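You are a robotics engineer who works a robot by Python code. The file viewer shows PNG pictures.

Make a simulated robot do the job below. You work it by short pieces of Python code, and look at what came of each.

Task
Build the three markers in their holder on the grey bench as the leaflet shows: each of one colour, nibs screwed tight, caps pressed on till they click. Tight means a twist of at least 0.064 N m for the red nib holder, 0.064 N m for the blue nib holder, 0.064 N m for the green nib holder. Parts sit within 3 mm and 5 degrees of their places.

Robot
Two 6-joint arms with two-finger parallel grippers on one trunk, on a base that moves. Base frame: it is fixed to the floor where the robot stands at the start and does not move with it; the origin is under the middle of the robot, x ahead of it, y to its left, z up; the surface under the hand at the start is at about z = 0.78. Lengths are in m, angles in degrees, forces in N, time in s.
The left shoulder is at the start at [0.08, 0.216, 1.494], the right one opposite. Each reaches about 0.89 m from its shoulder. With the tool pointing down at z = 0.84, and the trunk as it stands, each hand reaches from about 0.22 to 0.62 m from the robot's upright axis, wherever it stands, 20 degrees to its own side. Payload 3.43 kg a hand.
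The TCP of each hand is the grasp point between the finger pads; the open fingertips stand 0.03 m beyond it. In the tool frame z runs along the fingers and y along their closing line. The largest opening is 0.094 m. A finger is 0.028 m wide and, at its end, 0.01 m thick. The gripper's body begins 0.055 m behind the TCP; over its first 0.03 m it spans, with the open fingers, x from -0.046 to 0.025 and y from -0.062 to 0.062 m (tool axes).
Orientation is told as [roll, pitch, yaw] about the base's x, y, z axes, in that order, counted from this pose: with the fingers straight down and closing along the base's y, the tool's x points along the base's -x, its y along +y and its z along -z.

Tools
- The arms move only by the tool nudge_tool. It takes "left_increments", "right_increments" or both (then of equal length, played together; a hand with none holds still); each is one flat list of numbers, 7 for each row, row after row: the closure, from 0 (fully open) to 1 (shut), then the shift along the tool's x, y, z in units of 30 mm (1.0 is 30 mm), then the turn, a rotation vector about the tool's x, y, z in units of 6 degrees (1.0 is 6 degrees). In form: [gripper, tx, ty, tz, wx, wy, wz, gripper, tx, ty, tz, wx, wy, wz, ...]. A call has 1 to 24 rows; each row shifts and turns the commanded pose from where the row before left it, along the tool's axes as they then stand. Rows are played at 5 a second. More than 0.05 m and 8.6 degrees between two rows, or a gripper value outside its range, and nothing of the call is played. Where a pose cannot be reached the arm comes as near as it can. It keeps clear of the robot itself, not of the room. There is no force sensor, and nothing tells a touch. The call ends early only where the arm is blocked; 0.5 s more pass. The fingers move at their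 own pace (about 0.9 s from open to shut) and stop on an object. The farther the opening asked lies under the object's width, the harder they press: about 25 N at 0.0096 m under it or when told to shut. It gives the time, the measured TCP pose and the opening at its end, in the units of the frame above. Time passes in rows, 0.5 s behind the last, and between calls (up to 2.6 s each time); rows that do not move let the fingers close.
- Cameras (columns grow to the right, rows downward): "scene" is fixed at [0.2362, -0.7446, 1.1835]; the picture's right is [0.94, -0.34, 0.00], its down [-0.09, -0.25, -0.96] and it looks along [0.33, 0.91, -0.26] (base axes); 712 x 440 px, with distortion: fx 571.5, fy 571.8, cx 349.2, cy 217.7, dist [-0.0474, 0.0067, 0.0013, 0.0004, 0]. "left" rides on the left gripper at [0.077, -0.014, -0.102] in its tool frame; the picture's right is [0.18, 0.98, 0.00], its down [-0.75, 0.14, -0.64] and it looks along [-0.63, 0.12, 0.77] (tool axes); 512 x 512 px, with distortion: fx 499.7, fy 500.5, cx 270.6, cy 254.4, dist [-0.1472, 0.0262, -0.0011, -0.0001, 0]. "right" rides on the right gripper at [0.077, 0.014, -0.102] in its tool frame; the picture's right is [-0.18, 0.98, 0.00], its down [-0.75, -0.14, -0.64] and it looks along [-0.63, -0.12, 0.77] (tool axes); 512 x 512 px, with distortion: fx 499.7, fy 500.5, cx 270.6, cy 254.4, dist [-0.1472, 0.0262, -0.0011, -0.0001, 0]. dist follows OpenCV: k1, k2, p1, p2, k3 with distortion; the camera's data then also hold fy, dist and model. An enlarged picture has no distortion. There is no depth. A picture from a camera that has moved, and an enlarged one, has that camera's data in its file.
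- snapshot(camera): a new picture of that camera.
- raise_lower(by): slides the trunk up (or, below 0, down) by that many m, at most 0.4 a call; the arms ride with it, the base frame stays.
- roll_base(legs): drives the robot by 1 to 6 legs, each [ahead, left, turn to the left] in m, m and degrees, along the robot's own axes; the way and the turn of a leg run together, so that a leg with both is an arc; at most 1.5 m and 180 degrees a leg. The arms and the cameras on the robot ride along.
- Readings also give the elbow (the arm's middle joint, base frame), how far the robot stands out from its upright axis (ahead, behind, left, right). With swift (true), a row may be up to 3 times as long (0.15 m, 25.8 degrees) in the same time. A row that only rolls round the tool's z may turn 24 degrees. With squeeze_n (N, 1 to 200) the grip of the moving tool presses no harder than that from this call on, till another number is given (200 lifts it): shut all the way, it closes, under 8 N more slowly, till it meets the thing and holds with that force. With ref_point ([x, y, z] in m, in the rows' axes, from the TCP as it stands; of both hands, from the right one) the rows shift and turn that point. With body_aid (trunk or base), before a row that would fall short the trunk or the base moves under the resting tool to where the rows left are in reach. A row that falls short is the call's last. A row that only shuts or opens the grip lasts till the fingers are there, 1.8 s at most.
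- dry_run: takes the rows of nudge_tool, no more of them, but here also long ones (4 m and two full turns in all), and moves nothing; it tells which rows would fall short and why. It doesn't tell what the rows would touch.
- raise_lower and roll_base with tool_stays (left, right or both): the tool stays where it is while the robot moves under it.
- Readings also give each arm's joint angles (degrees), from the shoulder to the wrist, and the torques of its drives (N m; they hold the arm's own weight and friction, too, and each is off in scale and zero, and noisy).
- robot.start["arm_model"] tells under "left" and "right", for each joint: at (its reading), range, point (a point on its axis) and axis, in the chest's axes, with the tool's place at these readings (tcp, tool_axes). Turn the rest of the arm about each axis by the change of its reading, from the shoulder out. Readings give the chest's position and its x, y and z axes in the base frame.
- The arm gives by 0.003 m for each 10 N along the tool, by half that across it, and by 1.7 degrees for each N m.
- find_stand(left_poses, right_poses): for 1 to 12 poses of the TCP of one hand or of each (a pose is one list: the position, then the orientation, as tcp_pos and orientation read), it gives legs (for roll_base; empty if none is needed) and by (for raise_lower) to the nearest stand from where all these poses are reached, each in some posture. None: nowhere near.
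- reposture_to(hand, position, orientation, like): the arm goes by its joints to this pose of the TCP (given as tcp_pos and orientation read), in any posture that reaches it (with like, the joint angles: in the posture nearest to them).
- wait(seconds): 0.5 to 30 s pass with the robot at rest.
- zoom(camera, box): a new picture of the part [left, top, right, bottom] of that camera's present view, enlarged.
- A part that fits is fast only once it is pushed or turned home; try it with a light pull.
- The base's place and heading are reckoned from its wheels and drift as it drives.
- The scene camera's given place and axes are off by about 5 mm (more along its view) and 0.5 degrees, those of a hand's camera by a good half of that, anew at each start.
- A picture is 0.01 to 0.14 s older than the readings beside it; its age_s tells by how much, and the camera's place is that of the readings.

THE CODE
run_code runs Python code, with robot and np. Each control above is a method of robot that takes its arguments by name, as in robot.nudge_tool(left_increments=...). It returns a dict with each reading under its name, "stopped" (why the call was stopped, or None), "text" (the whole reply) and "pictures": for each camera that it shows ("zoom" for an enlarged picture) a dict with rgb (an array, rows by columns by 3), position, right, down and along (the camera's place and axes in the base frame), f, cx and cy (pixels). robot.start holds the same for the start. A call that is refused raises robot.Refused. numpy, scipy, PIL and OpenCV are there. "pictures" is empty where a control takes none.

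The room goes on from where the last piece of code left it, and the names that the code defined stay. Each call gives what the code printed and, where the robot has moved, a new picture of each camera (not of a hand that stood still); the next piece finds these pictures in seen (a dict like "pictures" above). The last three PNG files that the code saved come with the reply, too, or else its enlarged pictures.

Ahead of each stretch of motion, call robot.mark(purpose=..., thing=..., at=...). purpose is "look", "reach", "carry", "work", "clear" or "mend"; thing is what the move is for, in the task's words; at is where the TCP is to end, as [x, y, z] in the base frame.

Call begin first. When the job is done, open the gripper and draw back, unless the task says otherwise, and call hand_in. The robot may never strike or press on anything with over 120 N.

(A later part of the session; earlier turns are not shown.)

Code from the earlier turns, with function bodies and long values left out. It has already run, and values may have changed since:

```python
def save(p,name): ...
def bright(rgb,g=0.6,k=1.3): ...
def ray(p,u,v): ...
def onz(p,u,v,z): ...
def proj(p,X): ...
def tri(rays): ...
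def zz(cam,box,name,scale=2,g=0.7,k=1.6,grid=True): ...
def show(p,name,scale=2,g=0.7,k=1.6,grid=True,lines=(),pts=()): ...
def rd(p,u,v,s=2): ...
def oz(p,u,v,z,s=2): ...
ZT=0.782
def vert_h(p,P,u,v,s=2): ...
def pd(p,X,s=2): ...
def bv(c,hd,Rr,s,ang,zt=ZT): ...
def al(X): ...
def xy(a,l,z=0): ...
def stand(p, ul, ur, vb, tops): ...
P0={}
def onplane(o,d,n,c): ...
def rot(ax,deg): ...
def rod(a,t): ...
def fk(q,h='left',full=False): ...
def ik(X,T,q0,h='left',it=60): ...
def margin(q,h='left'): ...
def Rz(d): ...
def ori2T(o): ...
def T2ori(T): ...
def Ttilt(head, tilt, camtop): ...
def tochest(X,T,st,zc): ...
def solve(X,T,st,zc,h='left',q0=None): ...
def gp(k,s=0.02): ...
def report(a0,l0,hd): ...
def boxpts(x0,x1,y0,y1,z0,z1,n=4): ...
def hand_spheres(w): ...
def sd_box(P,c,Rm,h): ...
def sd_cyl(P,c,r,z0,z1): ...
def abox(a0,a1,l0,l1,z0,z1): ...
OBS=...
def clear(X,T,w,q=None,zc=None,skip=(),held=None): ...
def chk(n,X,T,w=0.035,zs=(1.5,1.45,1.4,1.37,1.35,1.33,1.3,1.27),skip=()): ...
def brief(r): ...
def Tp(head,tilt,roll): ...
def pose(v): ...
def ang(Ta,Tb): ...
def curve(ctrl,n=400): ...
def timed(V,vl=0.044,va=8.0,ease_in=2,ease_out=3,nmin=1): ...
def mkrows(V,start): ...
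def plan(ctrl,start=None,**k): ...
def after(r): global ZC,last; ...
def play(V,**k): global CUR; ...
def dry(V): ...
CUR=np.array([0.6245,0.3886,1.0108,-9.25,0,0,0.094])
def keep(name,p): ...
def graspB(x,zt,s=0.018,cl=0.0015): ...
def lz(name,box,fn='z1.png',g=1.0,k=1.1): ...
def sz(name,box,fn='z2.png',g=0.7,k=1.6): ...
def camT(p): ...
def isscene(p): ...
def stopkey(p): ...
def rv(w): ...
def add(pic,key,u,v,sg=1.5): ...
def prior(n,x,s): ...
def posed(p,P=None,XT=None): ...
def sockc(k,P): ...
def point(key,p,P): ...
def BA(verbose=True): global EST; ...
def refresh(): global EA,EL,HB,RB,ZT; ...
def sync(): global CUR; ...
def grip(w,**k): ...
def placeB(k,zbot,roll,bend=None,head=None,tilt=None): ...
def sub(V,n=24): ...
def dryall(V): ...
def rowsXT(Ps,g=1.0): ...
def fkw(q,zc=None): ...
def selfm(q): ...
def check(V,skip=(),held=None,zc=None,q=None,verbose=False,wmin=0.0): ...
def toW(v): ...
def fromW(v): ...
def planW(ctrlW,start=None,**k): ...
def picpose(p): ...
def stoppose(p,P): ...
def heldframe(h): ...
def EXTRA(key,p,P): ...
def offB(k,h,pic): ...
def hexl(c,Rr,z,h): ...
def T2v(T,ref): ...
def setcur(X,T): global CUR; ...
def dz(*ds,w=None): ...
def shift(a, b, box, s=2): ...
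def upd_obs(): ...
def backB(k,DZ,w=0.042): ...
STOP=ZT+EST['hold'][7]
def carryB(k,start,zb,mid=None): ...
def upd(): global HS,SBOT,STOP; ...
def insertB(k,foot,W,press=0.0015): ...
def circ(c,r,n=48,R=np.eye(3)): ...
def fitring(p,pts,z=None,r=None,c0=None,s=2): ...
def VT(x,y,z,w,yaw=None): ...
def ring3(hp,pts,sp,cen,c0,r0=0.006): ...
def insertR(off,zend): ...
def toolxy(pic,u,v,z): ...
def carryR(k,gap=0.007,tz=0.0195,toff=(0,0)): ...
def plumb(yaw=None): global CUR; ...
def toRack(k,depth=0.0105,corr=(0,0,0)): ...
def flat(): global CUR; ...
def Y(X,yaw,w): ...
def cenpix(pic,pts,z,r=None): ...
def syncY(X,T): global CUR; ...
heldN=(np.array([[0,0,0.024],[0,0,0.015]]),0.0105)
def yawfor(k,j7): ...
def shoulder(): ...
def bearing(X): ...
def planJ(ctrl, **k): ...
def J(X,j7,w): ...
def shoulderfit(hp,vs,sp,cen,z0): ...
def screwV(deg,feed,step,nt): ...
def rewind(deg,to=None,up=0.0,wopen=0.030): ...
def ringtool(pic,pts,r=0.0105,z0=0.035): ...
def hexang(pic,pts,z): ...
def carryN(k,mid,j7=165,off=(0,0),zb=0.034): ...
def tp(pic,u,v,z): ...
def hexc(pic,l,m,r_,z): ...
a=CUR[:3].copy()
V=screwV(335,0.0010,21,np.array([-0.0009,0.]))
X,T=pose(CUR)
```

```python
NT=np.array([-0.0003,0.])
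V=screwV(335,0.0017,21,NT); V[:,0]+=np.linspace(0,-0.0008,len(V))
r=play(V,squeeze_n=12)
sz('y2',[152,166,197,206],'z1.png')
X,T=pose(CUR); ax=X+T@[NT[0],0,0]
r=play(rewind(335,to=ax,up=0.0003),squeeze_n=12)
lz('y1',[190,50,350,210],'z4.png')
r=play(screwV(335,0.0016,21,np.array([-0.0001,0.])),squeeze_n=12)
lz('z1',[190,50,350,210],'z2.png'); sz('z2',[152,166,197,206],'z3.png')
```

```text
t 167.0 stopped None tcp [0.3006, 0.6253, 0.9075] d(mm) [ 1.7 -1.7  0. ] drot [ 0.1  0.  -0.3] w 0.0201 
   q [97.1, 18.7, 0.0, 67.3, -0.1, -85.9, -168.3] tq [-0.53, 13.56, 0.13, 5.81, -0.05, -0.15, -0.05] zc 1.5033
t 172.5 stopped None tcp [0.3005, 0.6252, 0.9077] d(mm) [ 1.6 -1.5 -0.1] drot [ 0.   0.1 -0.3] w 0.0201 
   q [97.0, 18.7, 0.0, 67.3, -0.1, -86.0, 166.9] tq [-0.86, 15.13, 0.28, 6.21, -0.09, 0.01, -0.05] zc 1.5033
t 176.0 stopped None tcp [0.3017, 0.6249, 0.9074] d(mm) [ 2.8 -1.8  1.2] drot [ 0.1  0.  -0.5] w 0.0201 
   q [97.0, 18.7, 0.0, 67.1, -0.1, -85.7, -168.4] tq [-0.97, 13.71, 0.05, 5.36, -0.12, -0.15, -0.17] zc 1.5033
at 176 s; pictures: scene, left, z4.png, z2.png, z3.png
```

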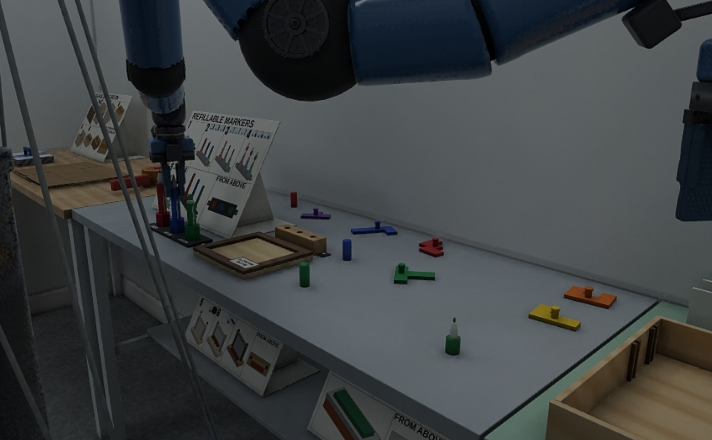

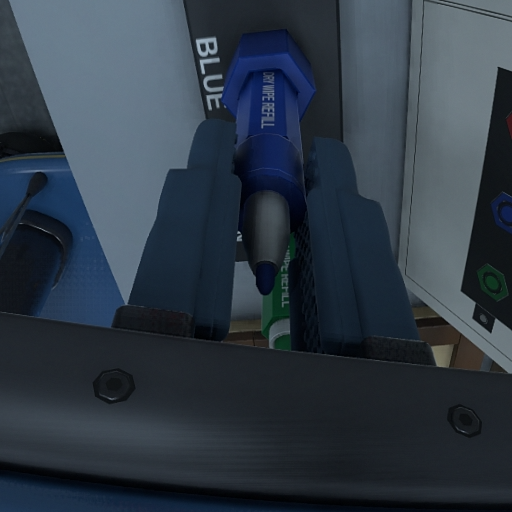

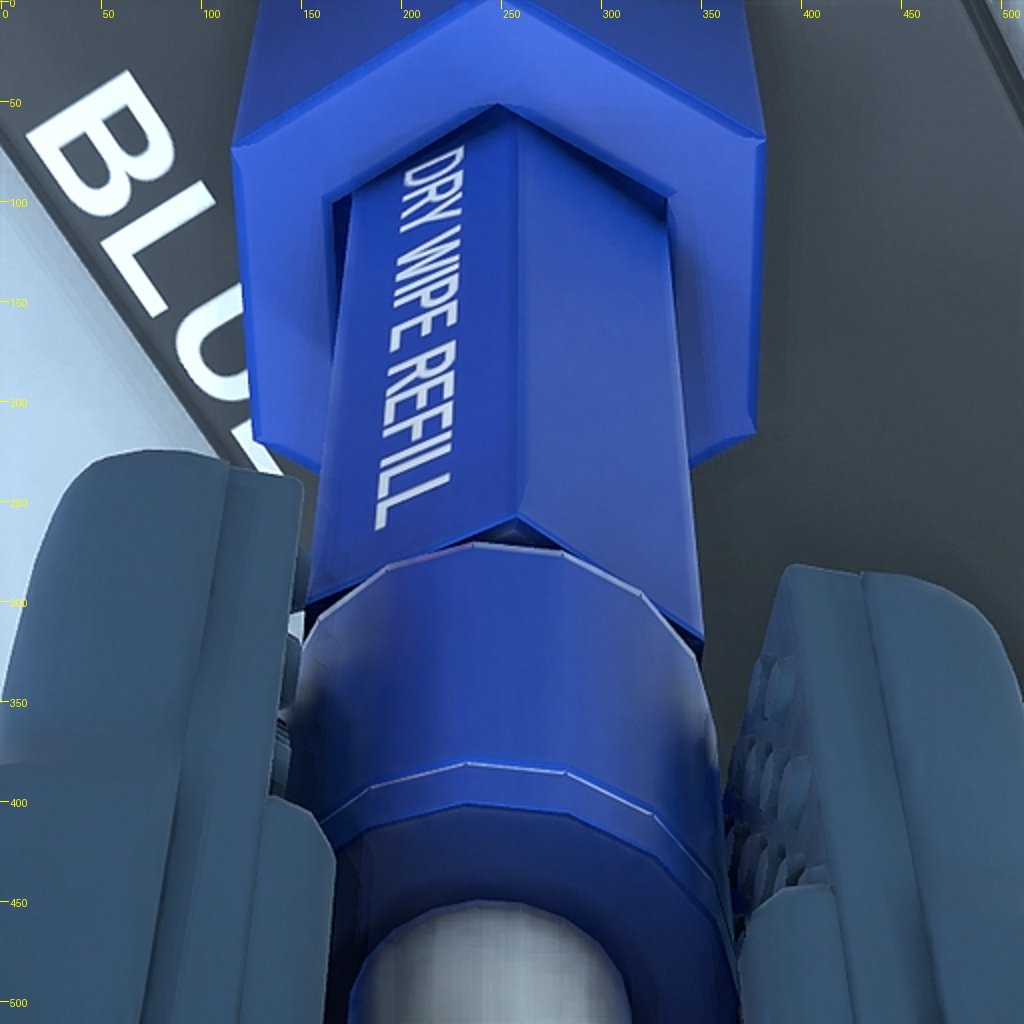

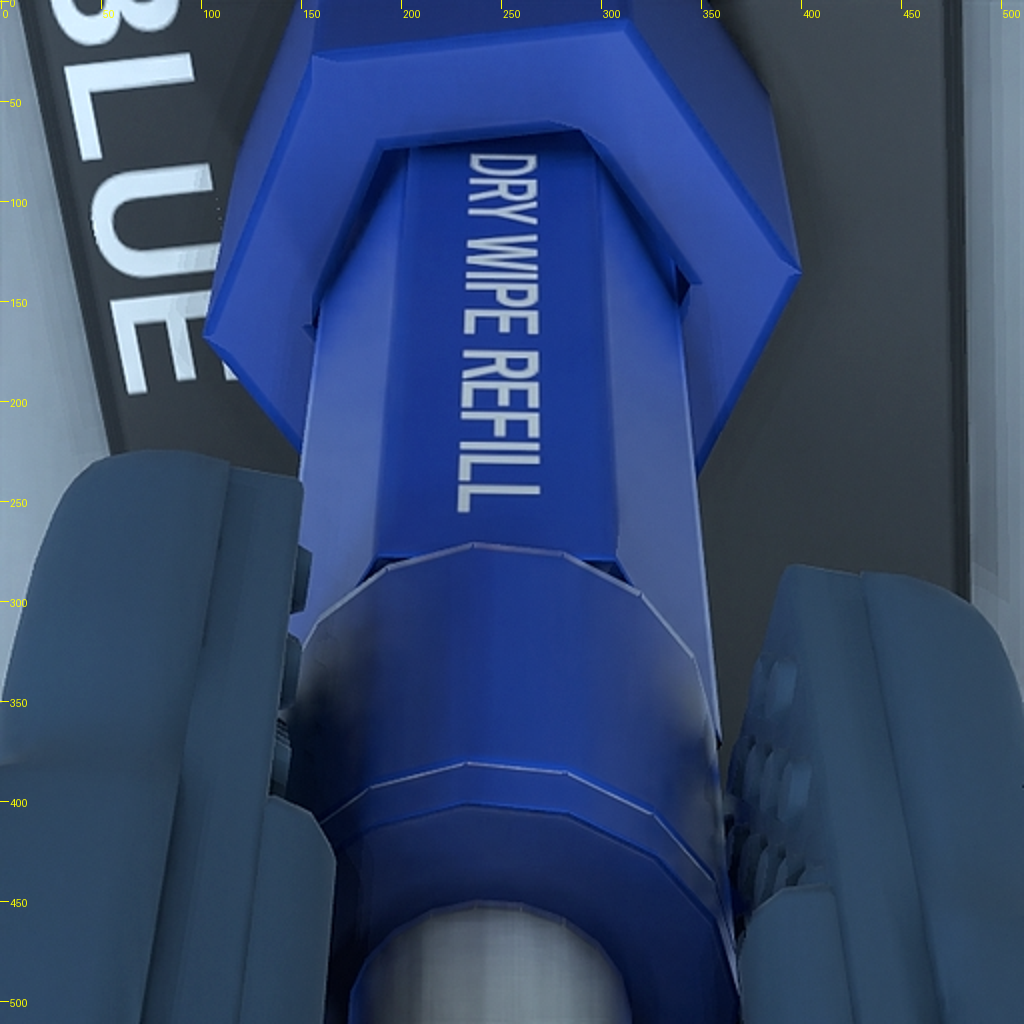

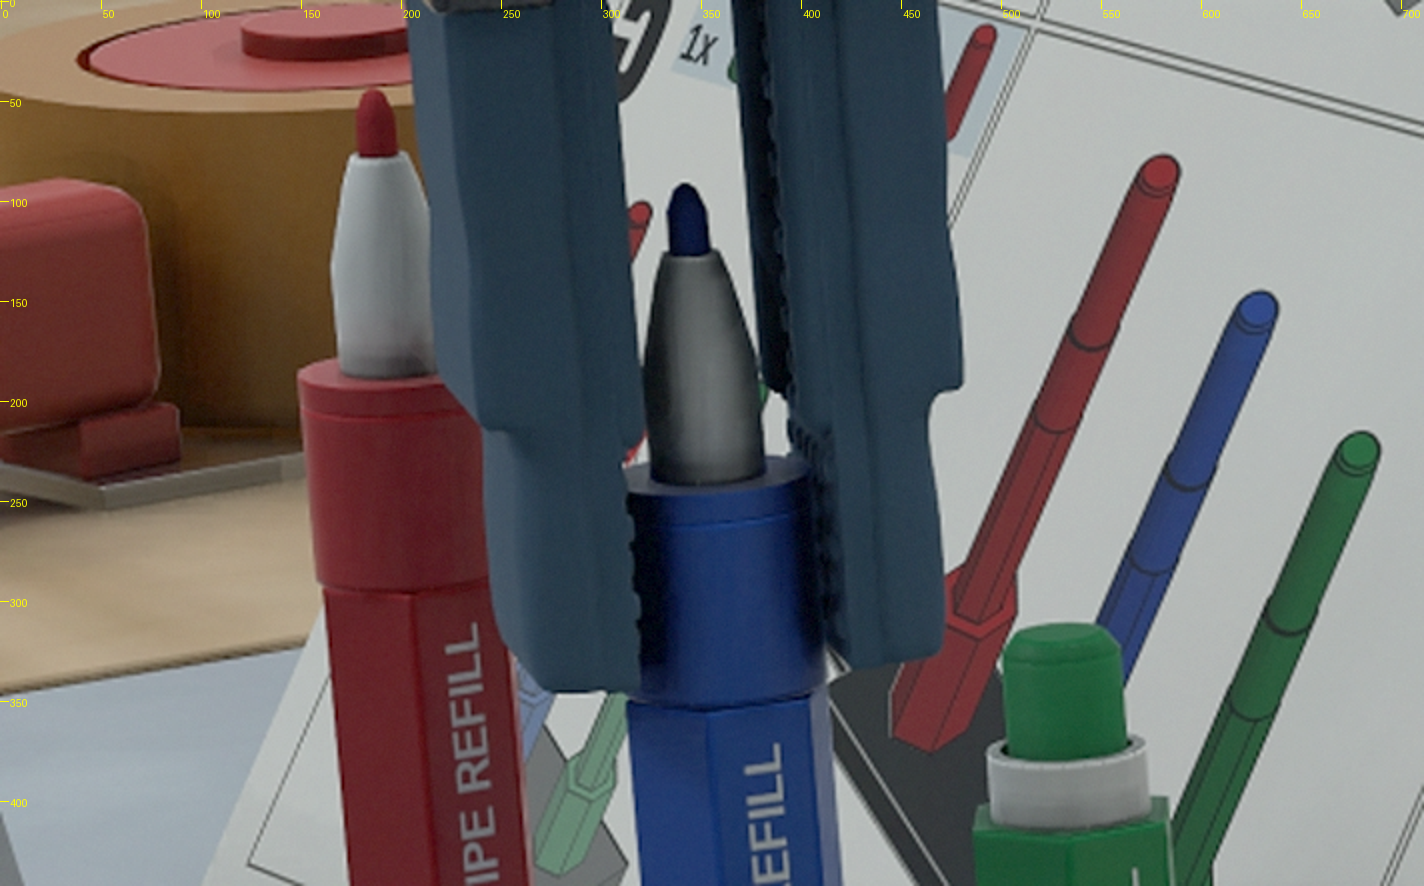

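```python
r=play(rewind(335,up=0.0003),squeeze_n=22)
lz('aa1',[190,50,350,210],'z1.png')
V=screwV(100,0.0005,20,np.array([-0.0001,0.])); c0=CUR.copy(); CUR=V[-1].copy(); V2=screwV(45,0,11.25,np.array([-0.0001,0.])); CUR=c0
r=play(np.r_[V,V2],squeeze_n=22)
lz('ab1',[190,50,350,210],'z2.png'); sz('ab2',[152,166,197,206],'z3.png')
```

```text
t 181.1 stopped None tcp [0.3015, 0.6246, 0.9078] d(mm) [ 2.6 -2.1  1.3] drot [ 0.2 -0.1 -0.4] w 0.02 
   q [97.1, 18.4, 0.0, 67.5, 0.1, -85.7, 166.5] tq [-0.92, 14.39, -0.02, 6.19, -0.13, -0.12, -0.14] zc 1.5033
t 183.3 stopped None tcp [0.3017, 0.6247, 0.9072] d(mm) [ 2.8 -1.8  1.2] drot [ 0.3 -0.2 -0.6] w 0.0201 
   q [97.2, 18.5, 0.0, 67.3, 0.2, -85.5, 21.5] tq [-0.66, 14.33, -0.02, 5.85, -0.03, 0.06, -0.22] zc 1.5033
at 183 s; pictures: scene, left, z1.png, z2.png, z3.png
```

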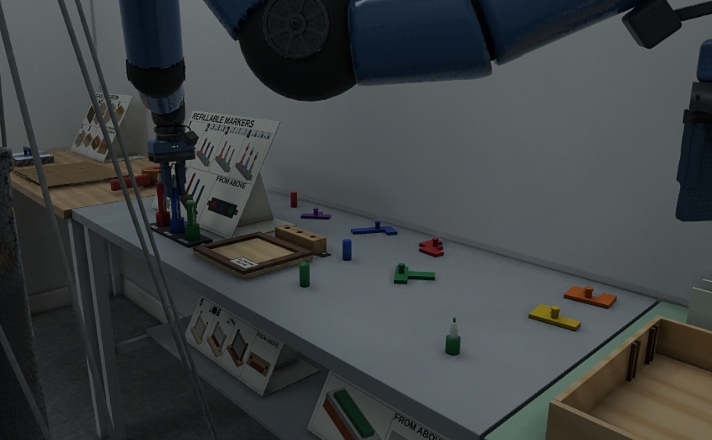

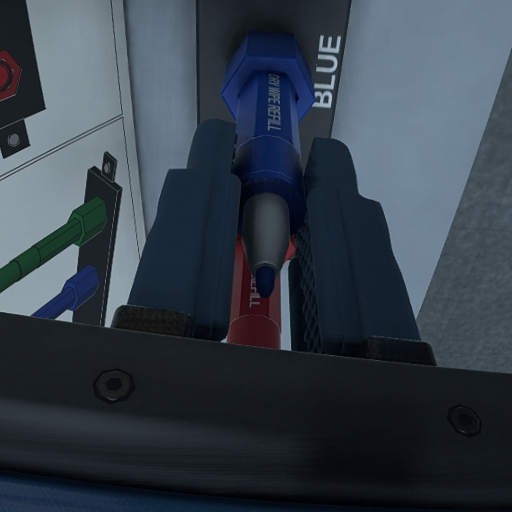

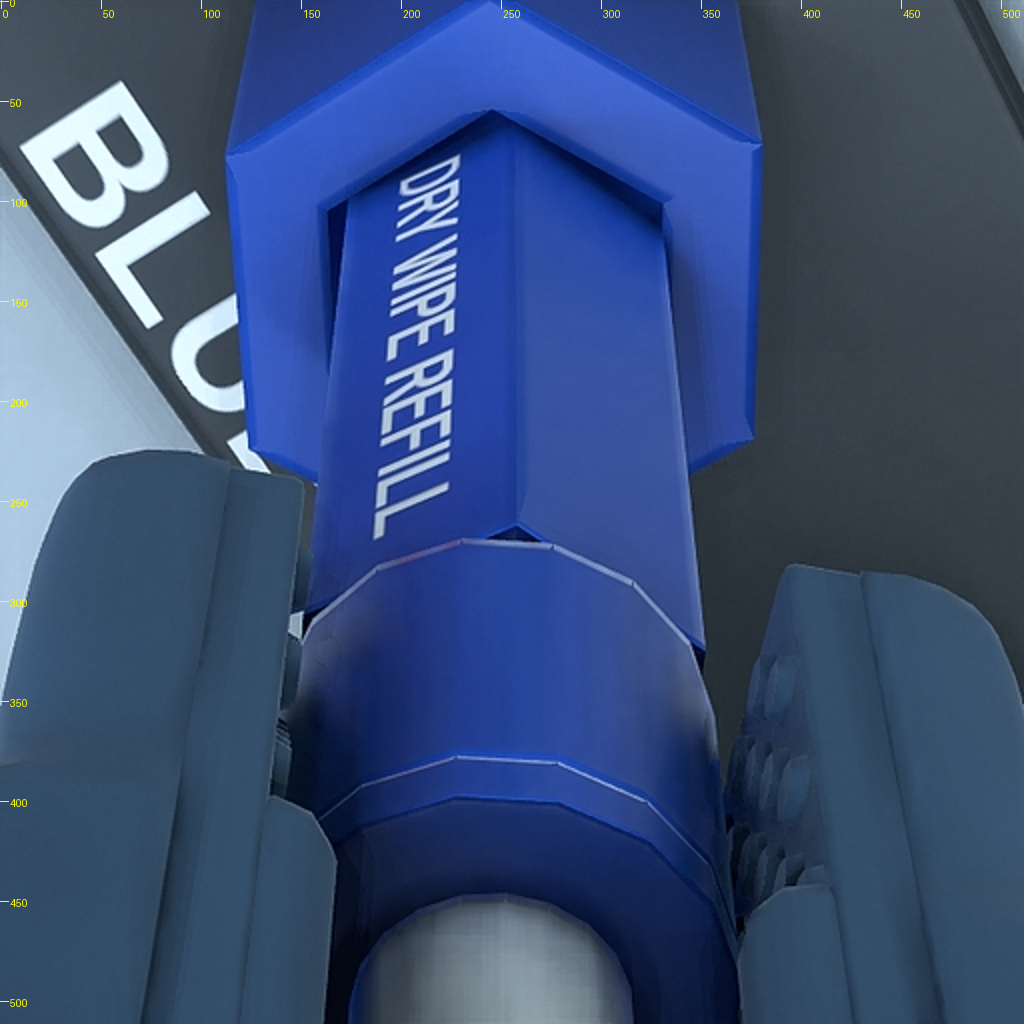

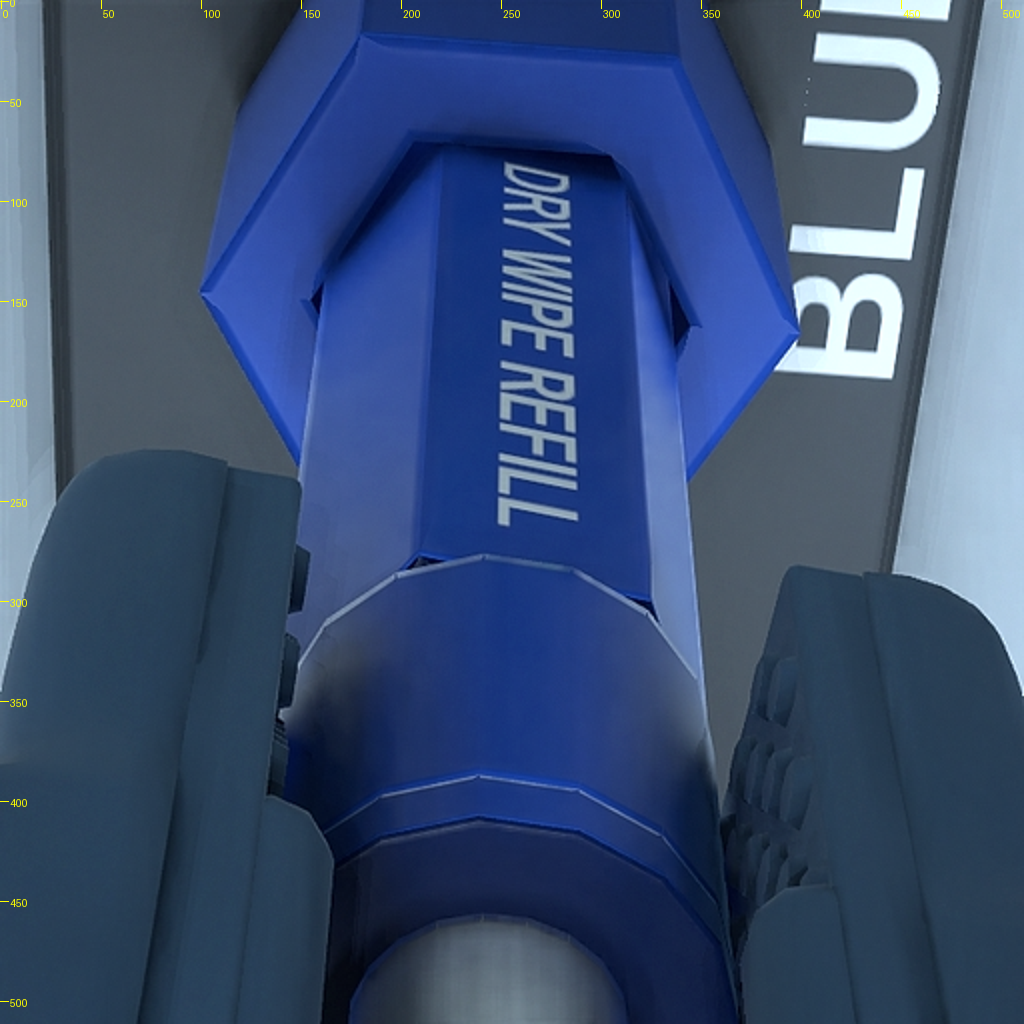

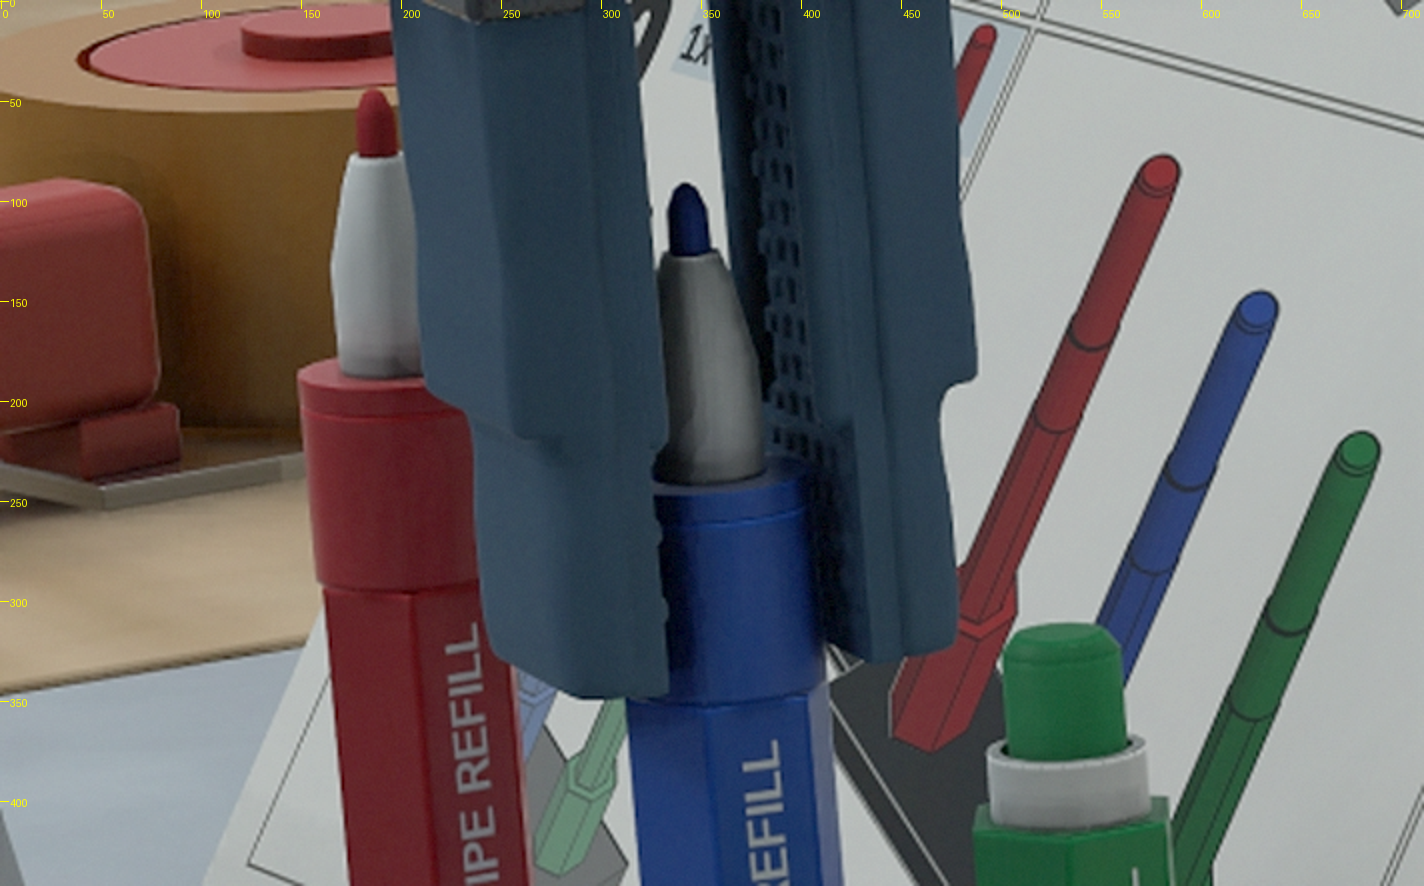

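```python
print('bar',hexang('ab1',[(420,552),(653,599)],0.8727),'sock',hexang('ab1',[(200,293),(361,36),(678,56),(800,333)],STOP))
robot.mark(purpose='clear',thing='blue nib holder',at=[0.3008,0.6259,0.97])
V=screwV(-9,0.0,6,np.array([0,0.])); V[:,0]+=np.array([0.5,1])*-0.0004; V[:,1]+=np.array([0.5,1])*0.0005; v=V[-1].copy(); v[6]=0.036
r=play(np.r_[V,[v]],squeeze_n=22)
lz('ac1',[190,50,350,210],'z1.png'); sz('ac2',[152,166,197,206],'z2.png')
OBS['mblue']=('c',OBS['mblue'][1],0.011,0.77,0.928)
H=np.r_[P0['nibG'][:2]+[0.0008,0.001],ZT+0.064]
j0=CUR[3]-bearing(CUR); print(j0)
c=[J(CUR[:3]+[0,0,0.085],j0,0.036),J([0.39,0.49,0.985],j0+30,0.036),J([0.57,0.22,0.94],j0+90,0.036),J(H+[0,0,0.055],160,0.036),J(H,160,0.036)]
V=planJ(c,vl=0.044,va=8.4,ease_in=2,ease_out=3); check(V,verbose=True); dryall(V)
```

```text
bar (array([14.6]), array([11.1])) sock (array([22.8, 23.4, 22.7]), array([18.5, 18.5, 18.5]))
t 184.1 stopped None tcp [0.3003, 0.6256, 0.9058] d(mm) [ 1.8 -1.4 -0.2] drot [ 0.2 -0.2 -0.5] w 0.036 
   q [97.3, 18.6, 0.0, 67.2, 0.2, -85.6, 30.3] tq [-0.44, 14.0, 0.25, 6.19, -0.13, -0.11, -0.11] zc 1.5033
30.65807622376127
[  0.299   0.626   0.92  115.933   0.      0.      0.036] [ 97.  18.   0.  70.  -0. -88.  31.] mblue 0.005
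[  0.303   0.621   0.949 116.624   0.      0.      0.036] [ 97.  17.   0.  77.  -0. -94.  32.] mblue 0.007
[  0.319   0.597   0.98  119.511   0.      0.      0.036] [  95.   13.    0.   88.   -0. -101.   37.] mblue 0.027
[  0.342   0.562   0.988 123.291   0.      0.      0.036] [  91.    9.    0.   96.   -0. -104.   45.] mblue 0.062
[  0.366   0.525   0.986 126.547   0.      0.      0.036] [  86.    4.    0.  101.   -0. -105.   53.] mgreen 0.067
[  0.39    0.489   0.982 129.093   0.      0.      0.036] [  80.   -0.    0.  105.   -0. -105.   61.] leaflet 0.087
[  0.415   0.453   0.977 130.853   0.      0.      0.036] [  74.   -4.    0.  108.   -0. -104.   69.] leaflet 0.091
[  0.439   0.417   0.972 131.812   0.      0.      0.036] [  67.   -7.    0.  110.   -0. -103.   77.] leaflet 0.104
[  0.463   0.381   0.967 132.047   0.      0.      0.036] [  59.   -9.    0.  111.   -0. -102.   85.] leaflet 0.121
[  0.487   0.345   0.961 131.748   0.      0.      0.036] [  51.  -10.    0.  111.   -0. -101.   93.] rack 0.126
[  0.509   0.308   0.955 130.992   0.      0.      0.036] [  43.  -11.    0.  111.   -0. -100.  101.] capG 0.113
[  0.53    0.27    0.949 129.897   0.      0.      0.036] [ 34. -10.   0. 109.  -0. -99. 108.] capG 0.095
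[  0.548   0.231   0.943 128.634   0.      0.      0.036] [ 26.  -9.   0. 108.  -0. -98. 115.] capG 0.087
[  0.565   0.191   0.937 127.346   0.      0.      0.036] [ 18.  -8.   0. 105.  -0. -97. 122.] capG 0.088
[  0.579   0.15    0.932 126.131   0.      0.      0.036] [ 10.  -6.   0. 102.   0. -96. 128.] capG 0.105
[  0.591   0.109   0.926 125.039   0.      0.      0.036] [  3.  -3.   0.  98.   0. -95. 134.] table 0.115
[  0.601   0.067   0.921 124.08    0.      0.      0.036] [ -3.  -0.   0.  94.   0. -94. 140.] table 0.11
[  0.61    0.024   0.915 123.459   0.      0.      0.036] [ -9.   3.   0.  89.   0. -92. 145.] table 0.103
[  0.618  -0.017   0.906 123.512   0.      0.      0.036] [-14.   7.   0.  82.   0. -90. 150.] nibG 0.065
[  0.627  -0.058   0.892 124.16    0.      0.      0.036] [-19.  12.   0.  73.   0. -86. 155.] nibG 0.029
[  0.632  -0.085   0.874 124.888   0.      0.      0.036] [-21.  17.   0.  64.   0. -81. 158.] nibG 0.008
[  0.634  -0.096   0.856 125.27    0.      0.      0.036] [-22.  20.   0.  56.   0. -76. 160.] nibG 0.006
[  0.635  -0.098   0.845 125.326   0.      0.      0.036] [-22.  21.   0.  52.   0. -73. 160.] nibG 0.006
rows 23 ikerr 0.0000 margins [ 10.  55.  36. 164.  10.  12.] self 3.4 dq 11 qend [-22.  21.   0.  52.   0. -73. 160.] [('mblue', 0.005), ('nibG', 0.006), ('table', 0.034), ('mred', 0.05)]
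   DRY: every row is in reach
at 184 s; pictures: scene, left, z1.png, z2.png
```

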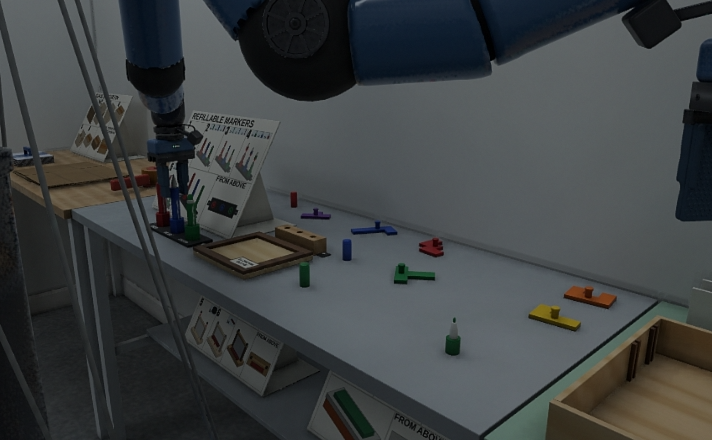

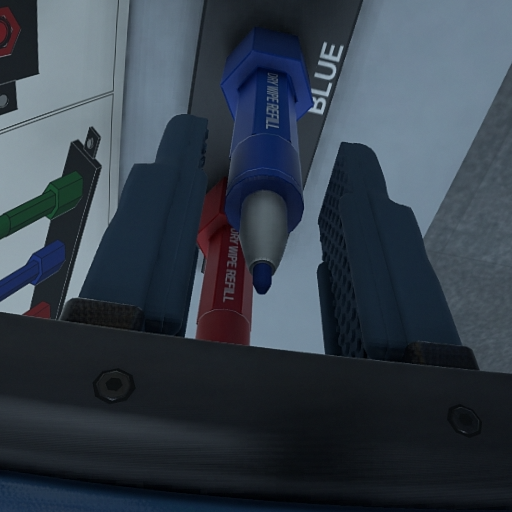

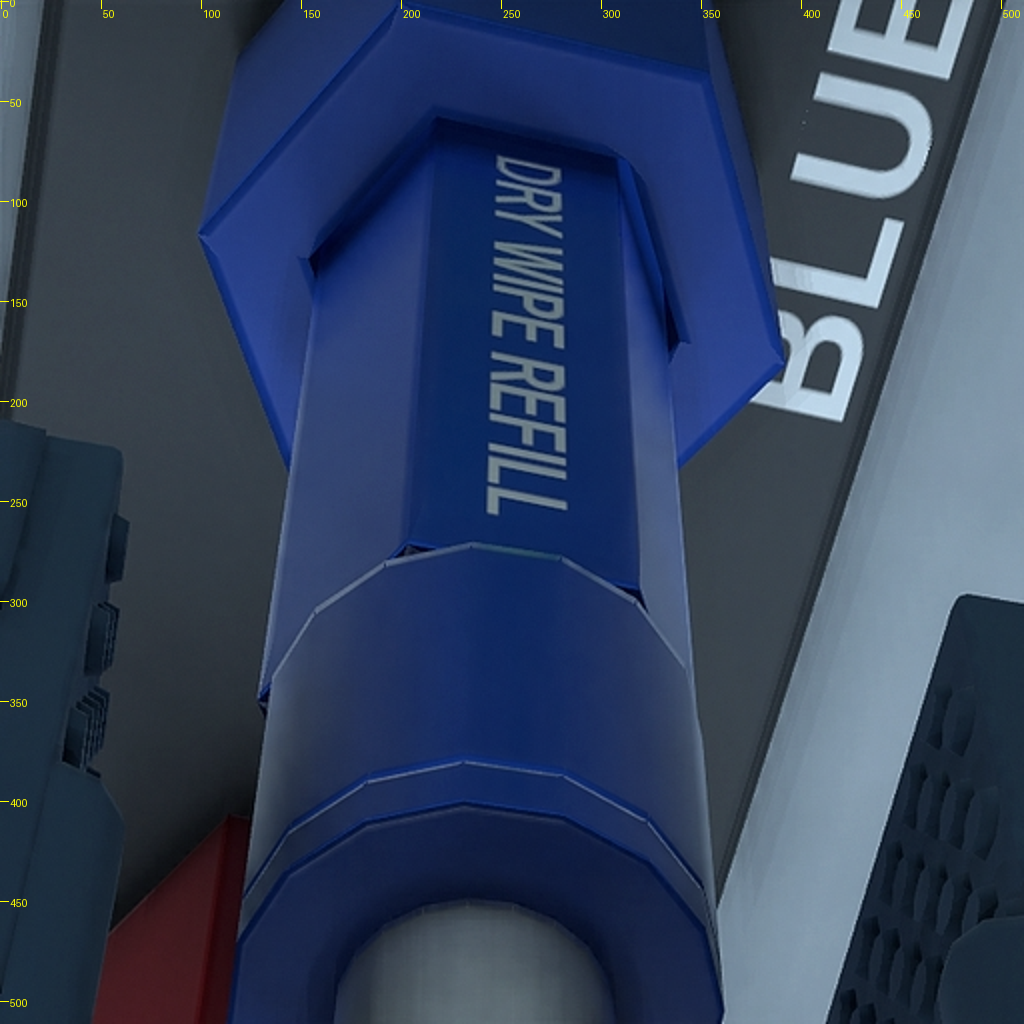

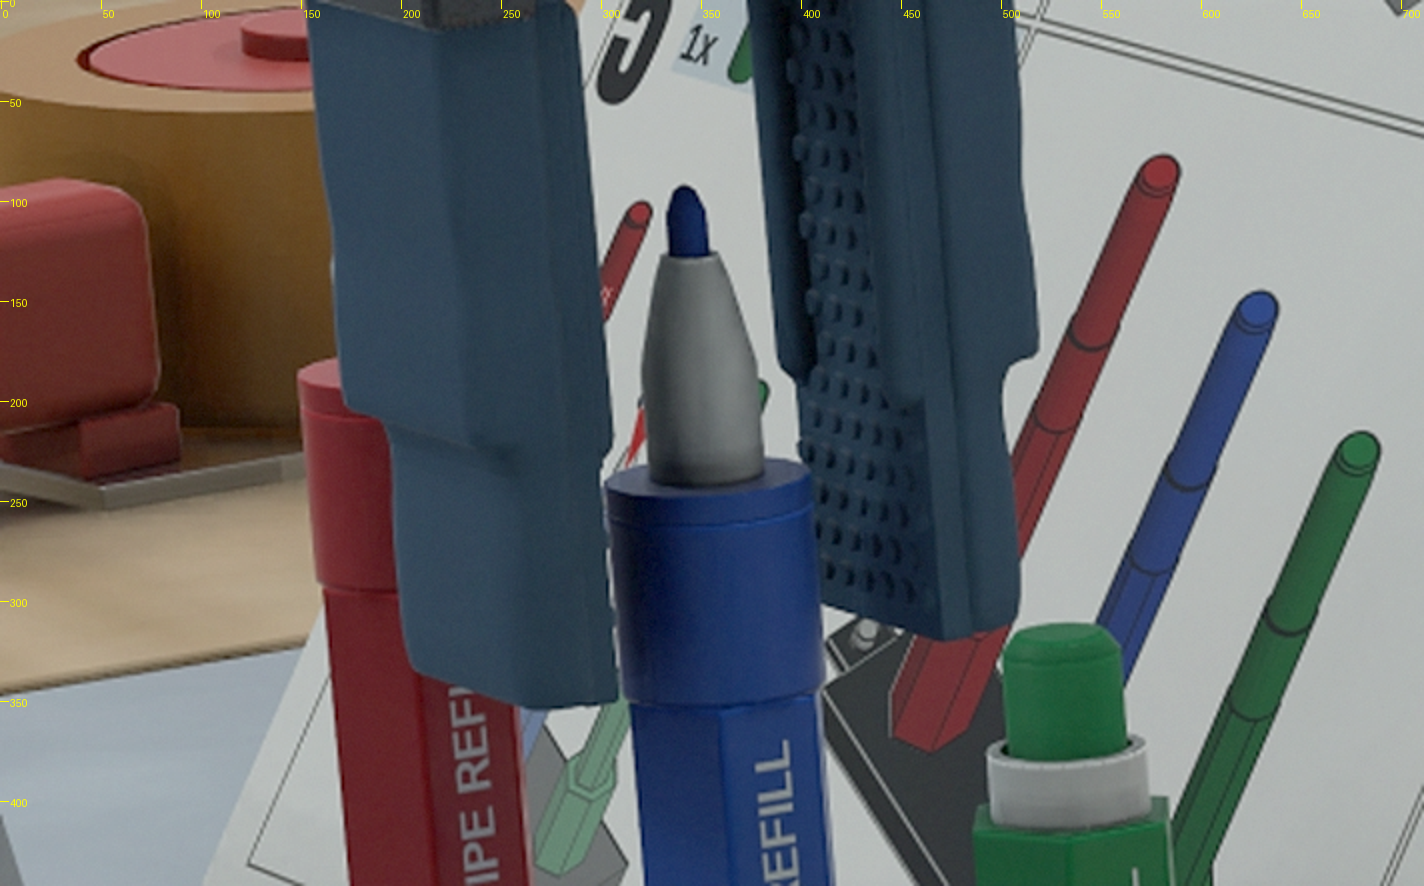

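```python
c=[J(CUR[:3]+[0,0,0.085],j0,0.036),J([0.41,0.50,0.985],j0+30,0.036),J([0.60,0.24,0.94],j0+90,0.036),J(H+[0,0,0.055],160,0.036),J(H,160,0.036)]
V=planJ(c,vl=0.044,va=8.4,ease_in=2,ease_out=3); check(V)
robot.mark(purpose='reach',thing='green nib holder',at=[float(a) for a in np.r_[H[:2],ZT+0.034]])
r=play(V,squeeze_n=12)
lz('ad1',[190,30,350,190],'z1.png')
```

```text
rows 24 ikerr 0.0000 margins [ 10.  60.  40. 164.  10.  12.] self 7.9 dq 10 qend [-22.  21.   0.  52.   0. -73. 160.] [('mblue', 0.006), ('nibG', 0.006), ('table', 0.034), ('mred', 0.05)]
t 189.3 stopped None tcp [0.6308, -0.1008, 0.8439] d(mm) [-4.  -2.9 -1.3] drot [ 0.3 -0.1 -0.3] w 0.036 
   q [-23.3, 20.6, 0.0, 52.4, -0.4, -73.0, 160.6] tq [-0.65, 14.76, 0.07, 5.8, -0.03, -0.15, -0.12] zc 1.5033
at 189 s; pictures: scene, left, z1.png
```

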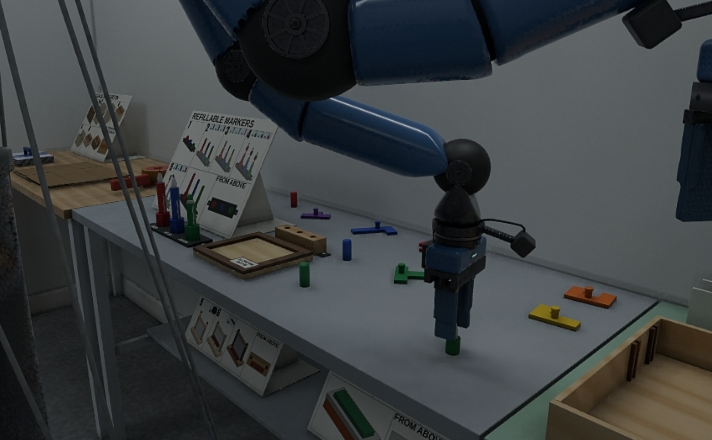

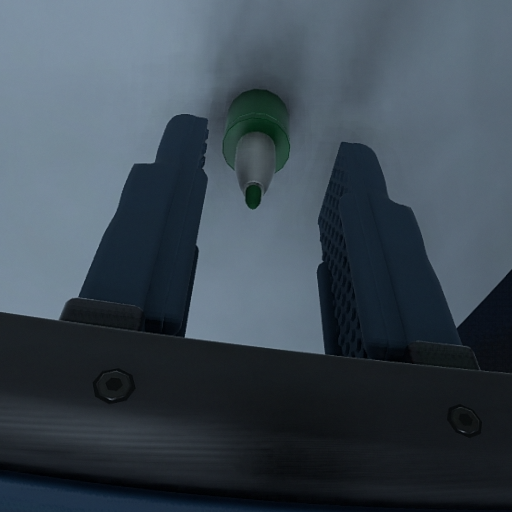

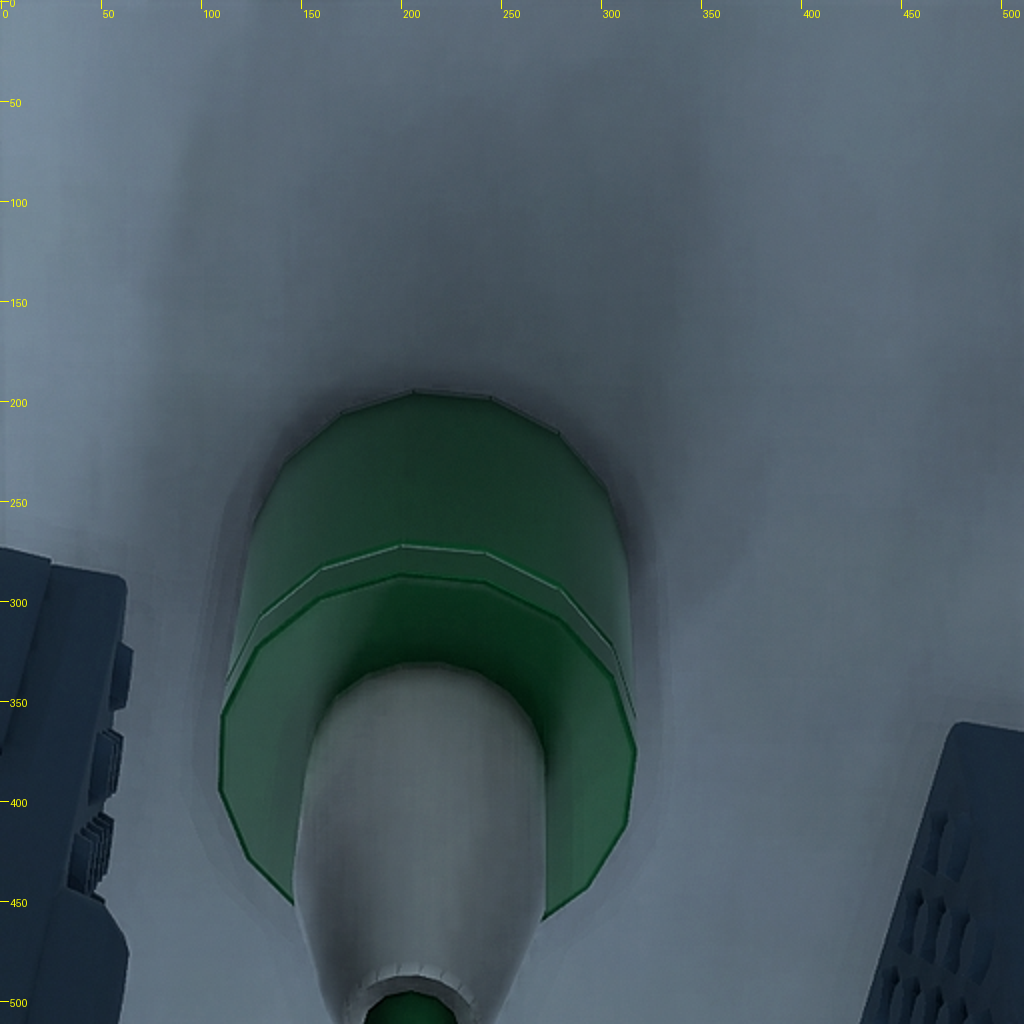

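```python
top=[(400,573),(484,580),(560,617),(614,676),(637,751),(627,826),(588,889),(318,597),(256,648),(221,716),(218,791),(247,859)]
bot=[(412,389),(492,396),(560,431),(606,486),(340,411),(283,464),(253,527)]
a=ringtool('ad1',top,0.0105,0.063-0.022); b=ringtool('ad1',bot,0.0105,0.063)
cenpix('ad1',top,ZT+0.022); cenpix('ad1',bot,ZT)
X,T=pose(CUR); print(CUR, T@[a[0],a[1],0], T[:,0])
```

```text
free [ 0.0011 -0.0036  0.0403] with z fixed [ 0.0007 -0.0035]
  free [ 0.001  -0.0034  0.0634] with z fixed [ 0.0012 -0.0034]
   ad1 [ 0.6343 -0.0992  0.0105] res 0.04 mm
   ad1 [ 0.6345 -0.0995  0.0105] res 0.06 mm
[  0.6348  -0.0979   0.8452 125.3262   0.       0.       0.036 ] [0.0033 0.0014 0.    ] [ 0.5782 -0.8159  0.    ]
at 189 s; pictures: none, as the robot has not moved
```

```python
G=np.array([0.6366,-0.0979,ZT+0.0348])
V=plan([Y(G,CUR[3],0.034)],vl=0.02,ease_in=1,ease_out=1); v=V[-1].copy(); v[6]=0
r=play(np.r_[V,[v]],squeeze_n=12)
lz('ae1',[190,50,350,210],'z1.png')
```

```text
t 191.9 stopped None tcp [0.6335, -0.1019, 0.8149] d(mm) [-3.1 -4.  -1.1] drot [ 0.4 -0.1 -0.4] w 0.0208 
   q [-23.1, 25.3, 0.0, 38.9, -0.4, -64.4, 160.4] tq [-0.51, 14.26, -0.24, 5.09, -0.1, -0.02, -0.06] zc 1.5033
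at 192 s; pictures: scene, left, z1.png
```

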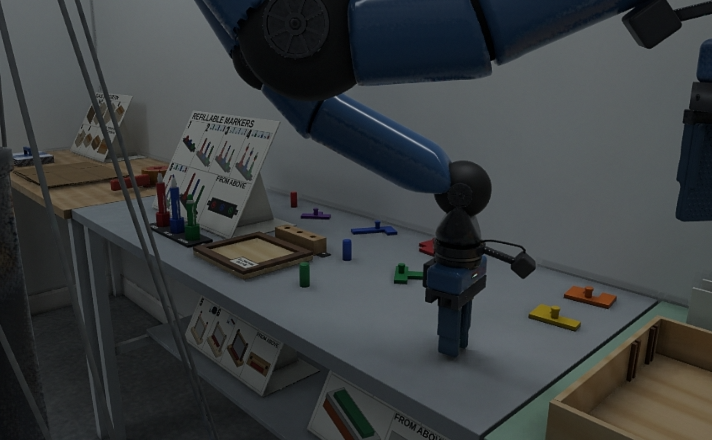

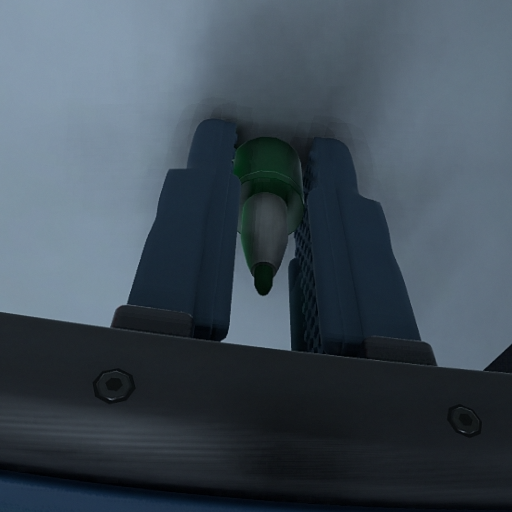

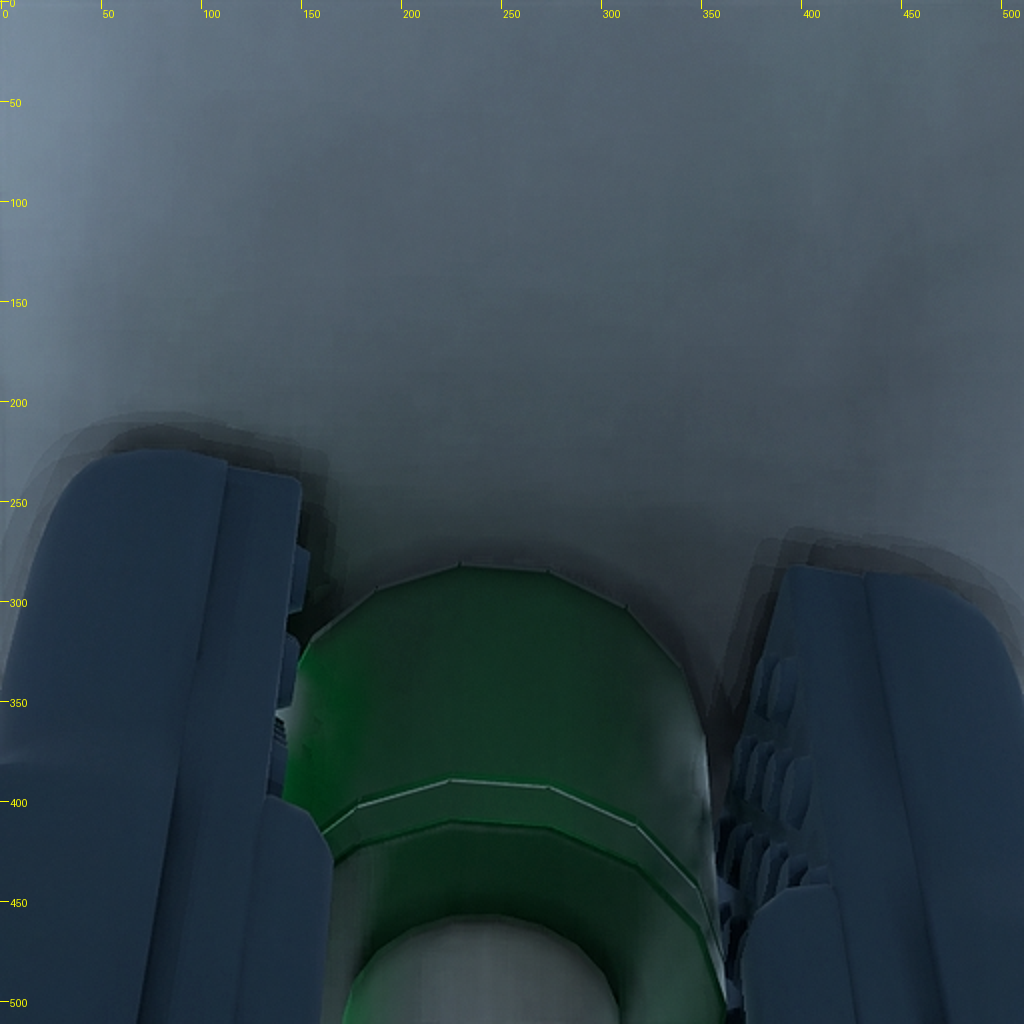

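```python
b=ringtool('ae1',[(459,562),(548,569),(626,605),(681,666),(376,588),(311,639)],0.0105,0.0336)
OBS.pop('nibG',None)
V=carryN('green',[[0.59,0.20,0.92],[0.44,0.46,0.962]],j7=167,off=(-0.0010,0.0022),zb=0.0338)
check(V,held=heldN,wmin=0.021); dryall(V)
robot.mark(purpose='carry',thing='green nib holder',at=[0.3303,0.558,0.912])
r=play(V,squeeze_n=12)
lz('af1',[190,50,350,210],'z1.png'); sz('af2',[167,171,212,211],'z2.png')
```

```text
free [-0.0012 -0.0001  0.0338] with z fixed [-0.001  -0.0001]
rows 21 ikerr 0.0000 margins [ 15.  58.  41. 164.  14.   5.] self 5.8 dq 12 qend [ 92.   8.   0.  87.  -0. -94. 167.] [('mgreen', 0.003), ('table', 0.014), ('mblue', 0.032), ('leaflet', 0.061)]
   DRY: every row is in reach
t 196.6 stopped None tcp [0.3321, 0.5577, 0.9309] d(mm) [ 2.8 -1.6  0.6] drot [ 0.3 -0.1 -0.2] w 0.0208 
   q [91.9, 7.1, 0.0, 87.3, 0.0, -94.0, 167.1] tq [-0.07, 10.16, 0.02, 6.07, -0.09, -0.1, -0.12] zc 1.5033
at 197 s; pictures: scene, left, z1.png, z2.png
```

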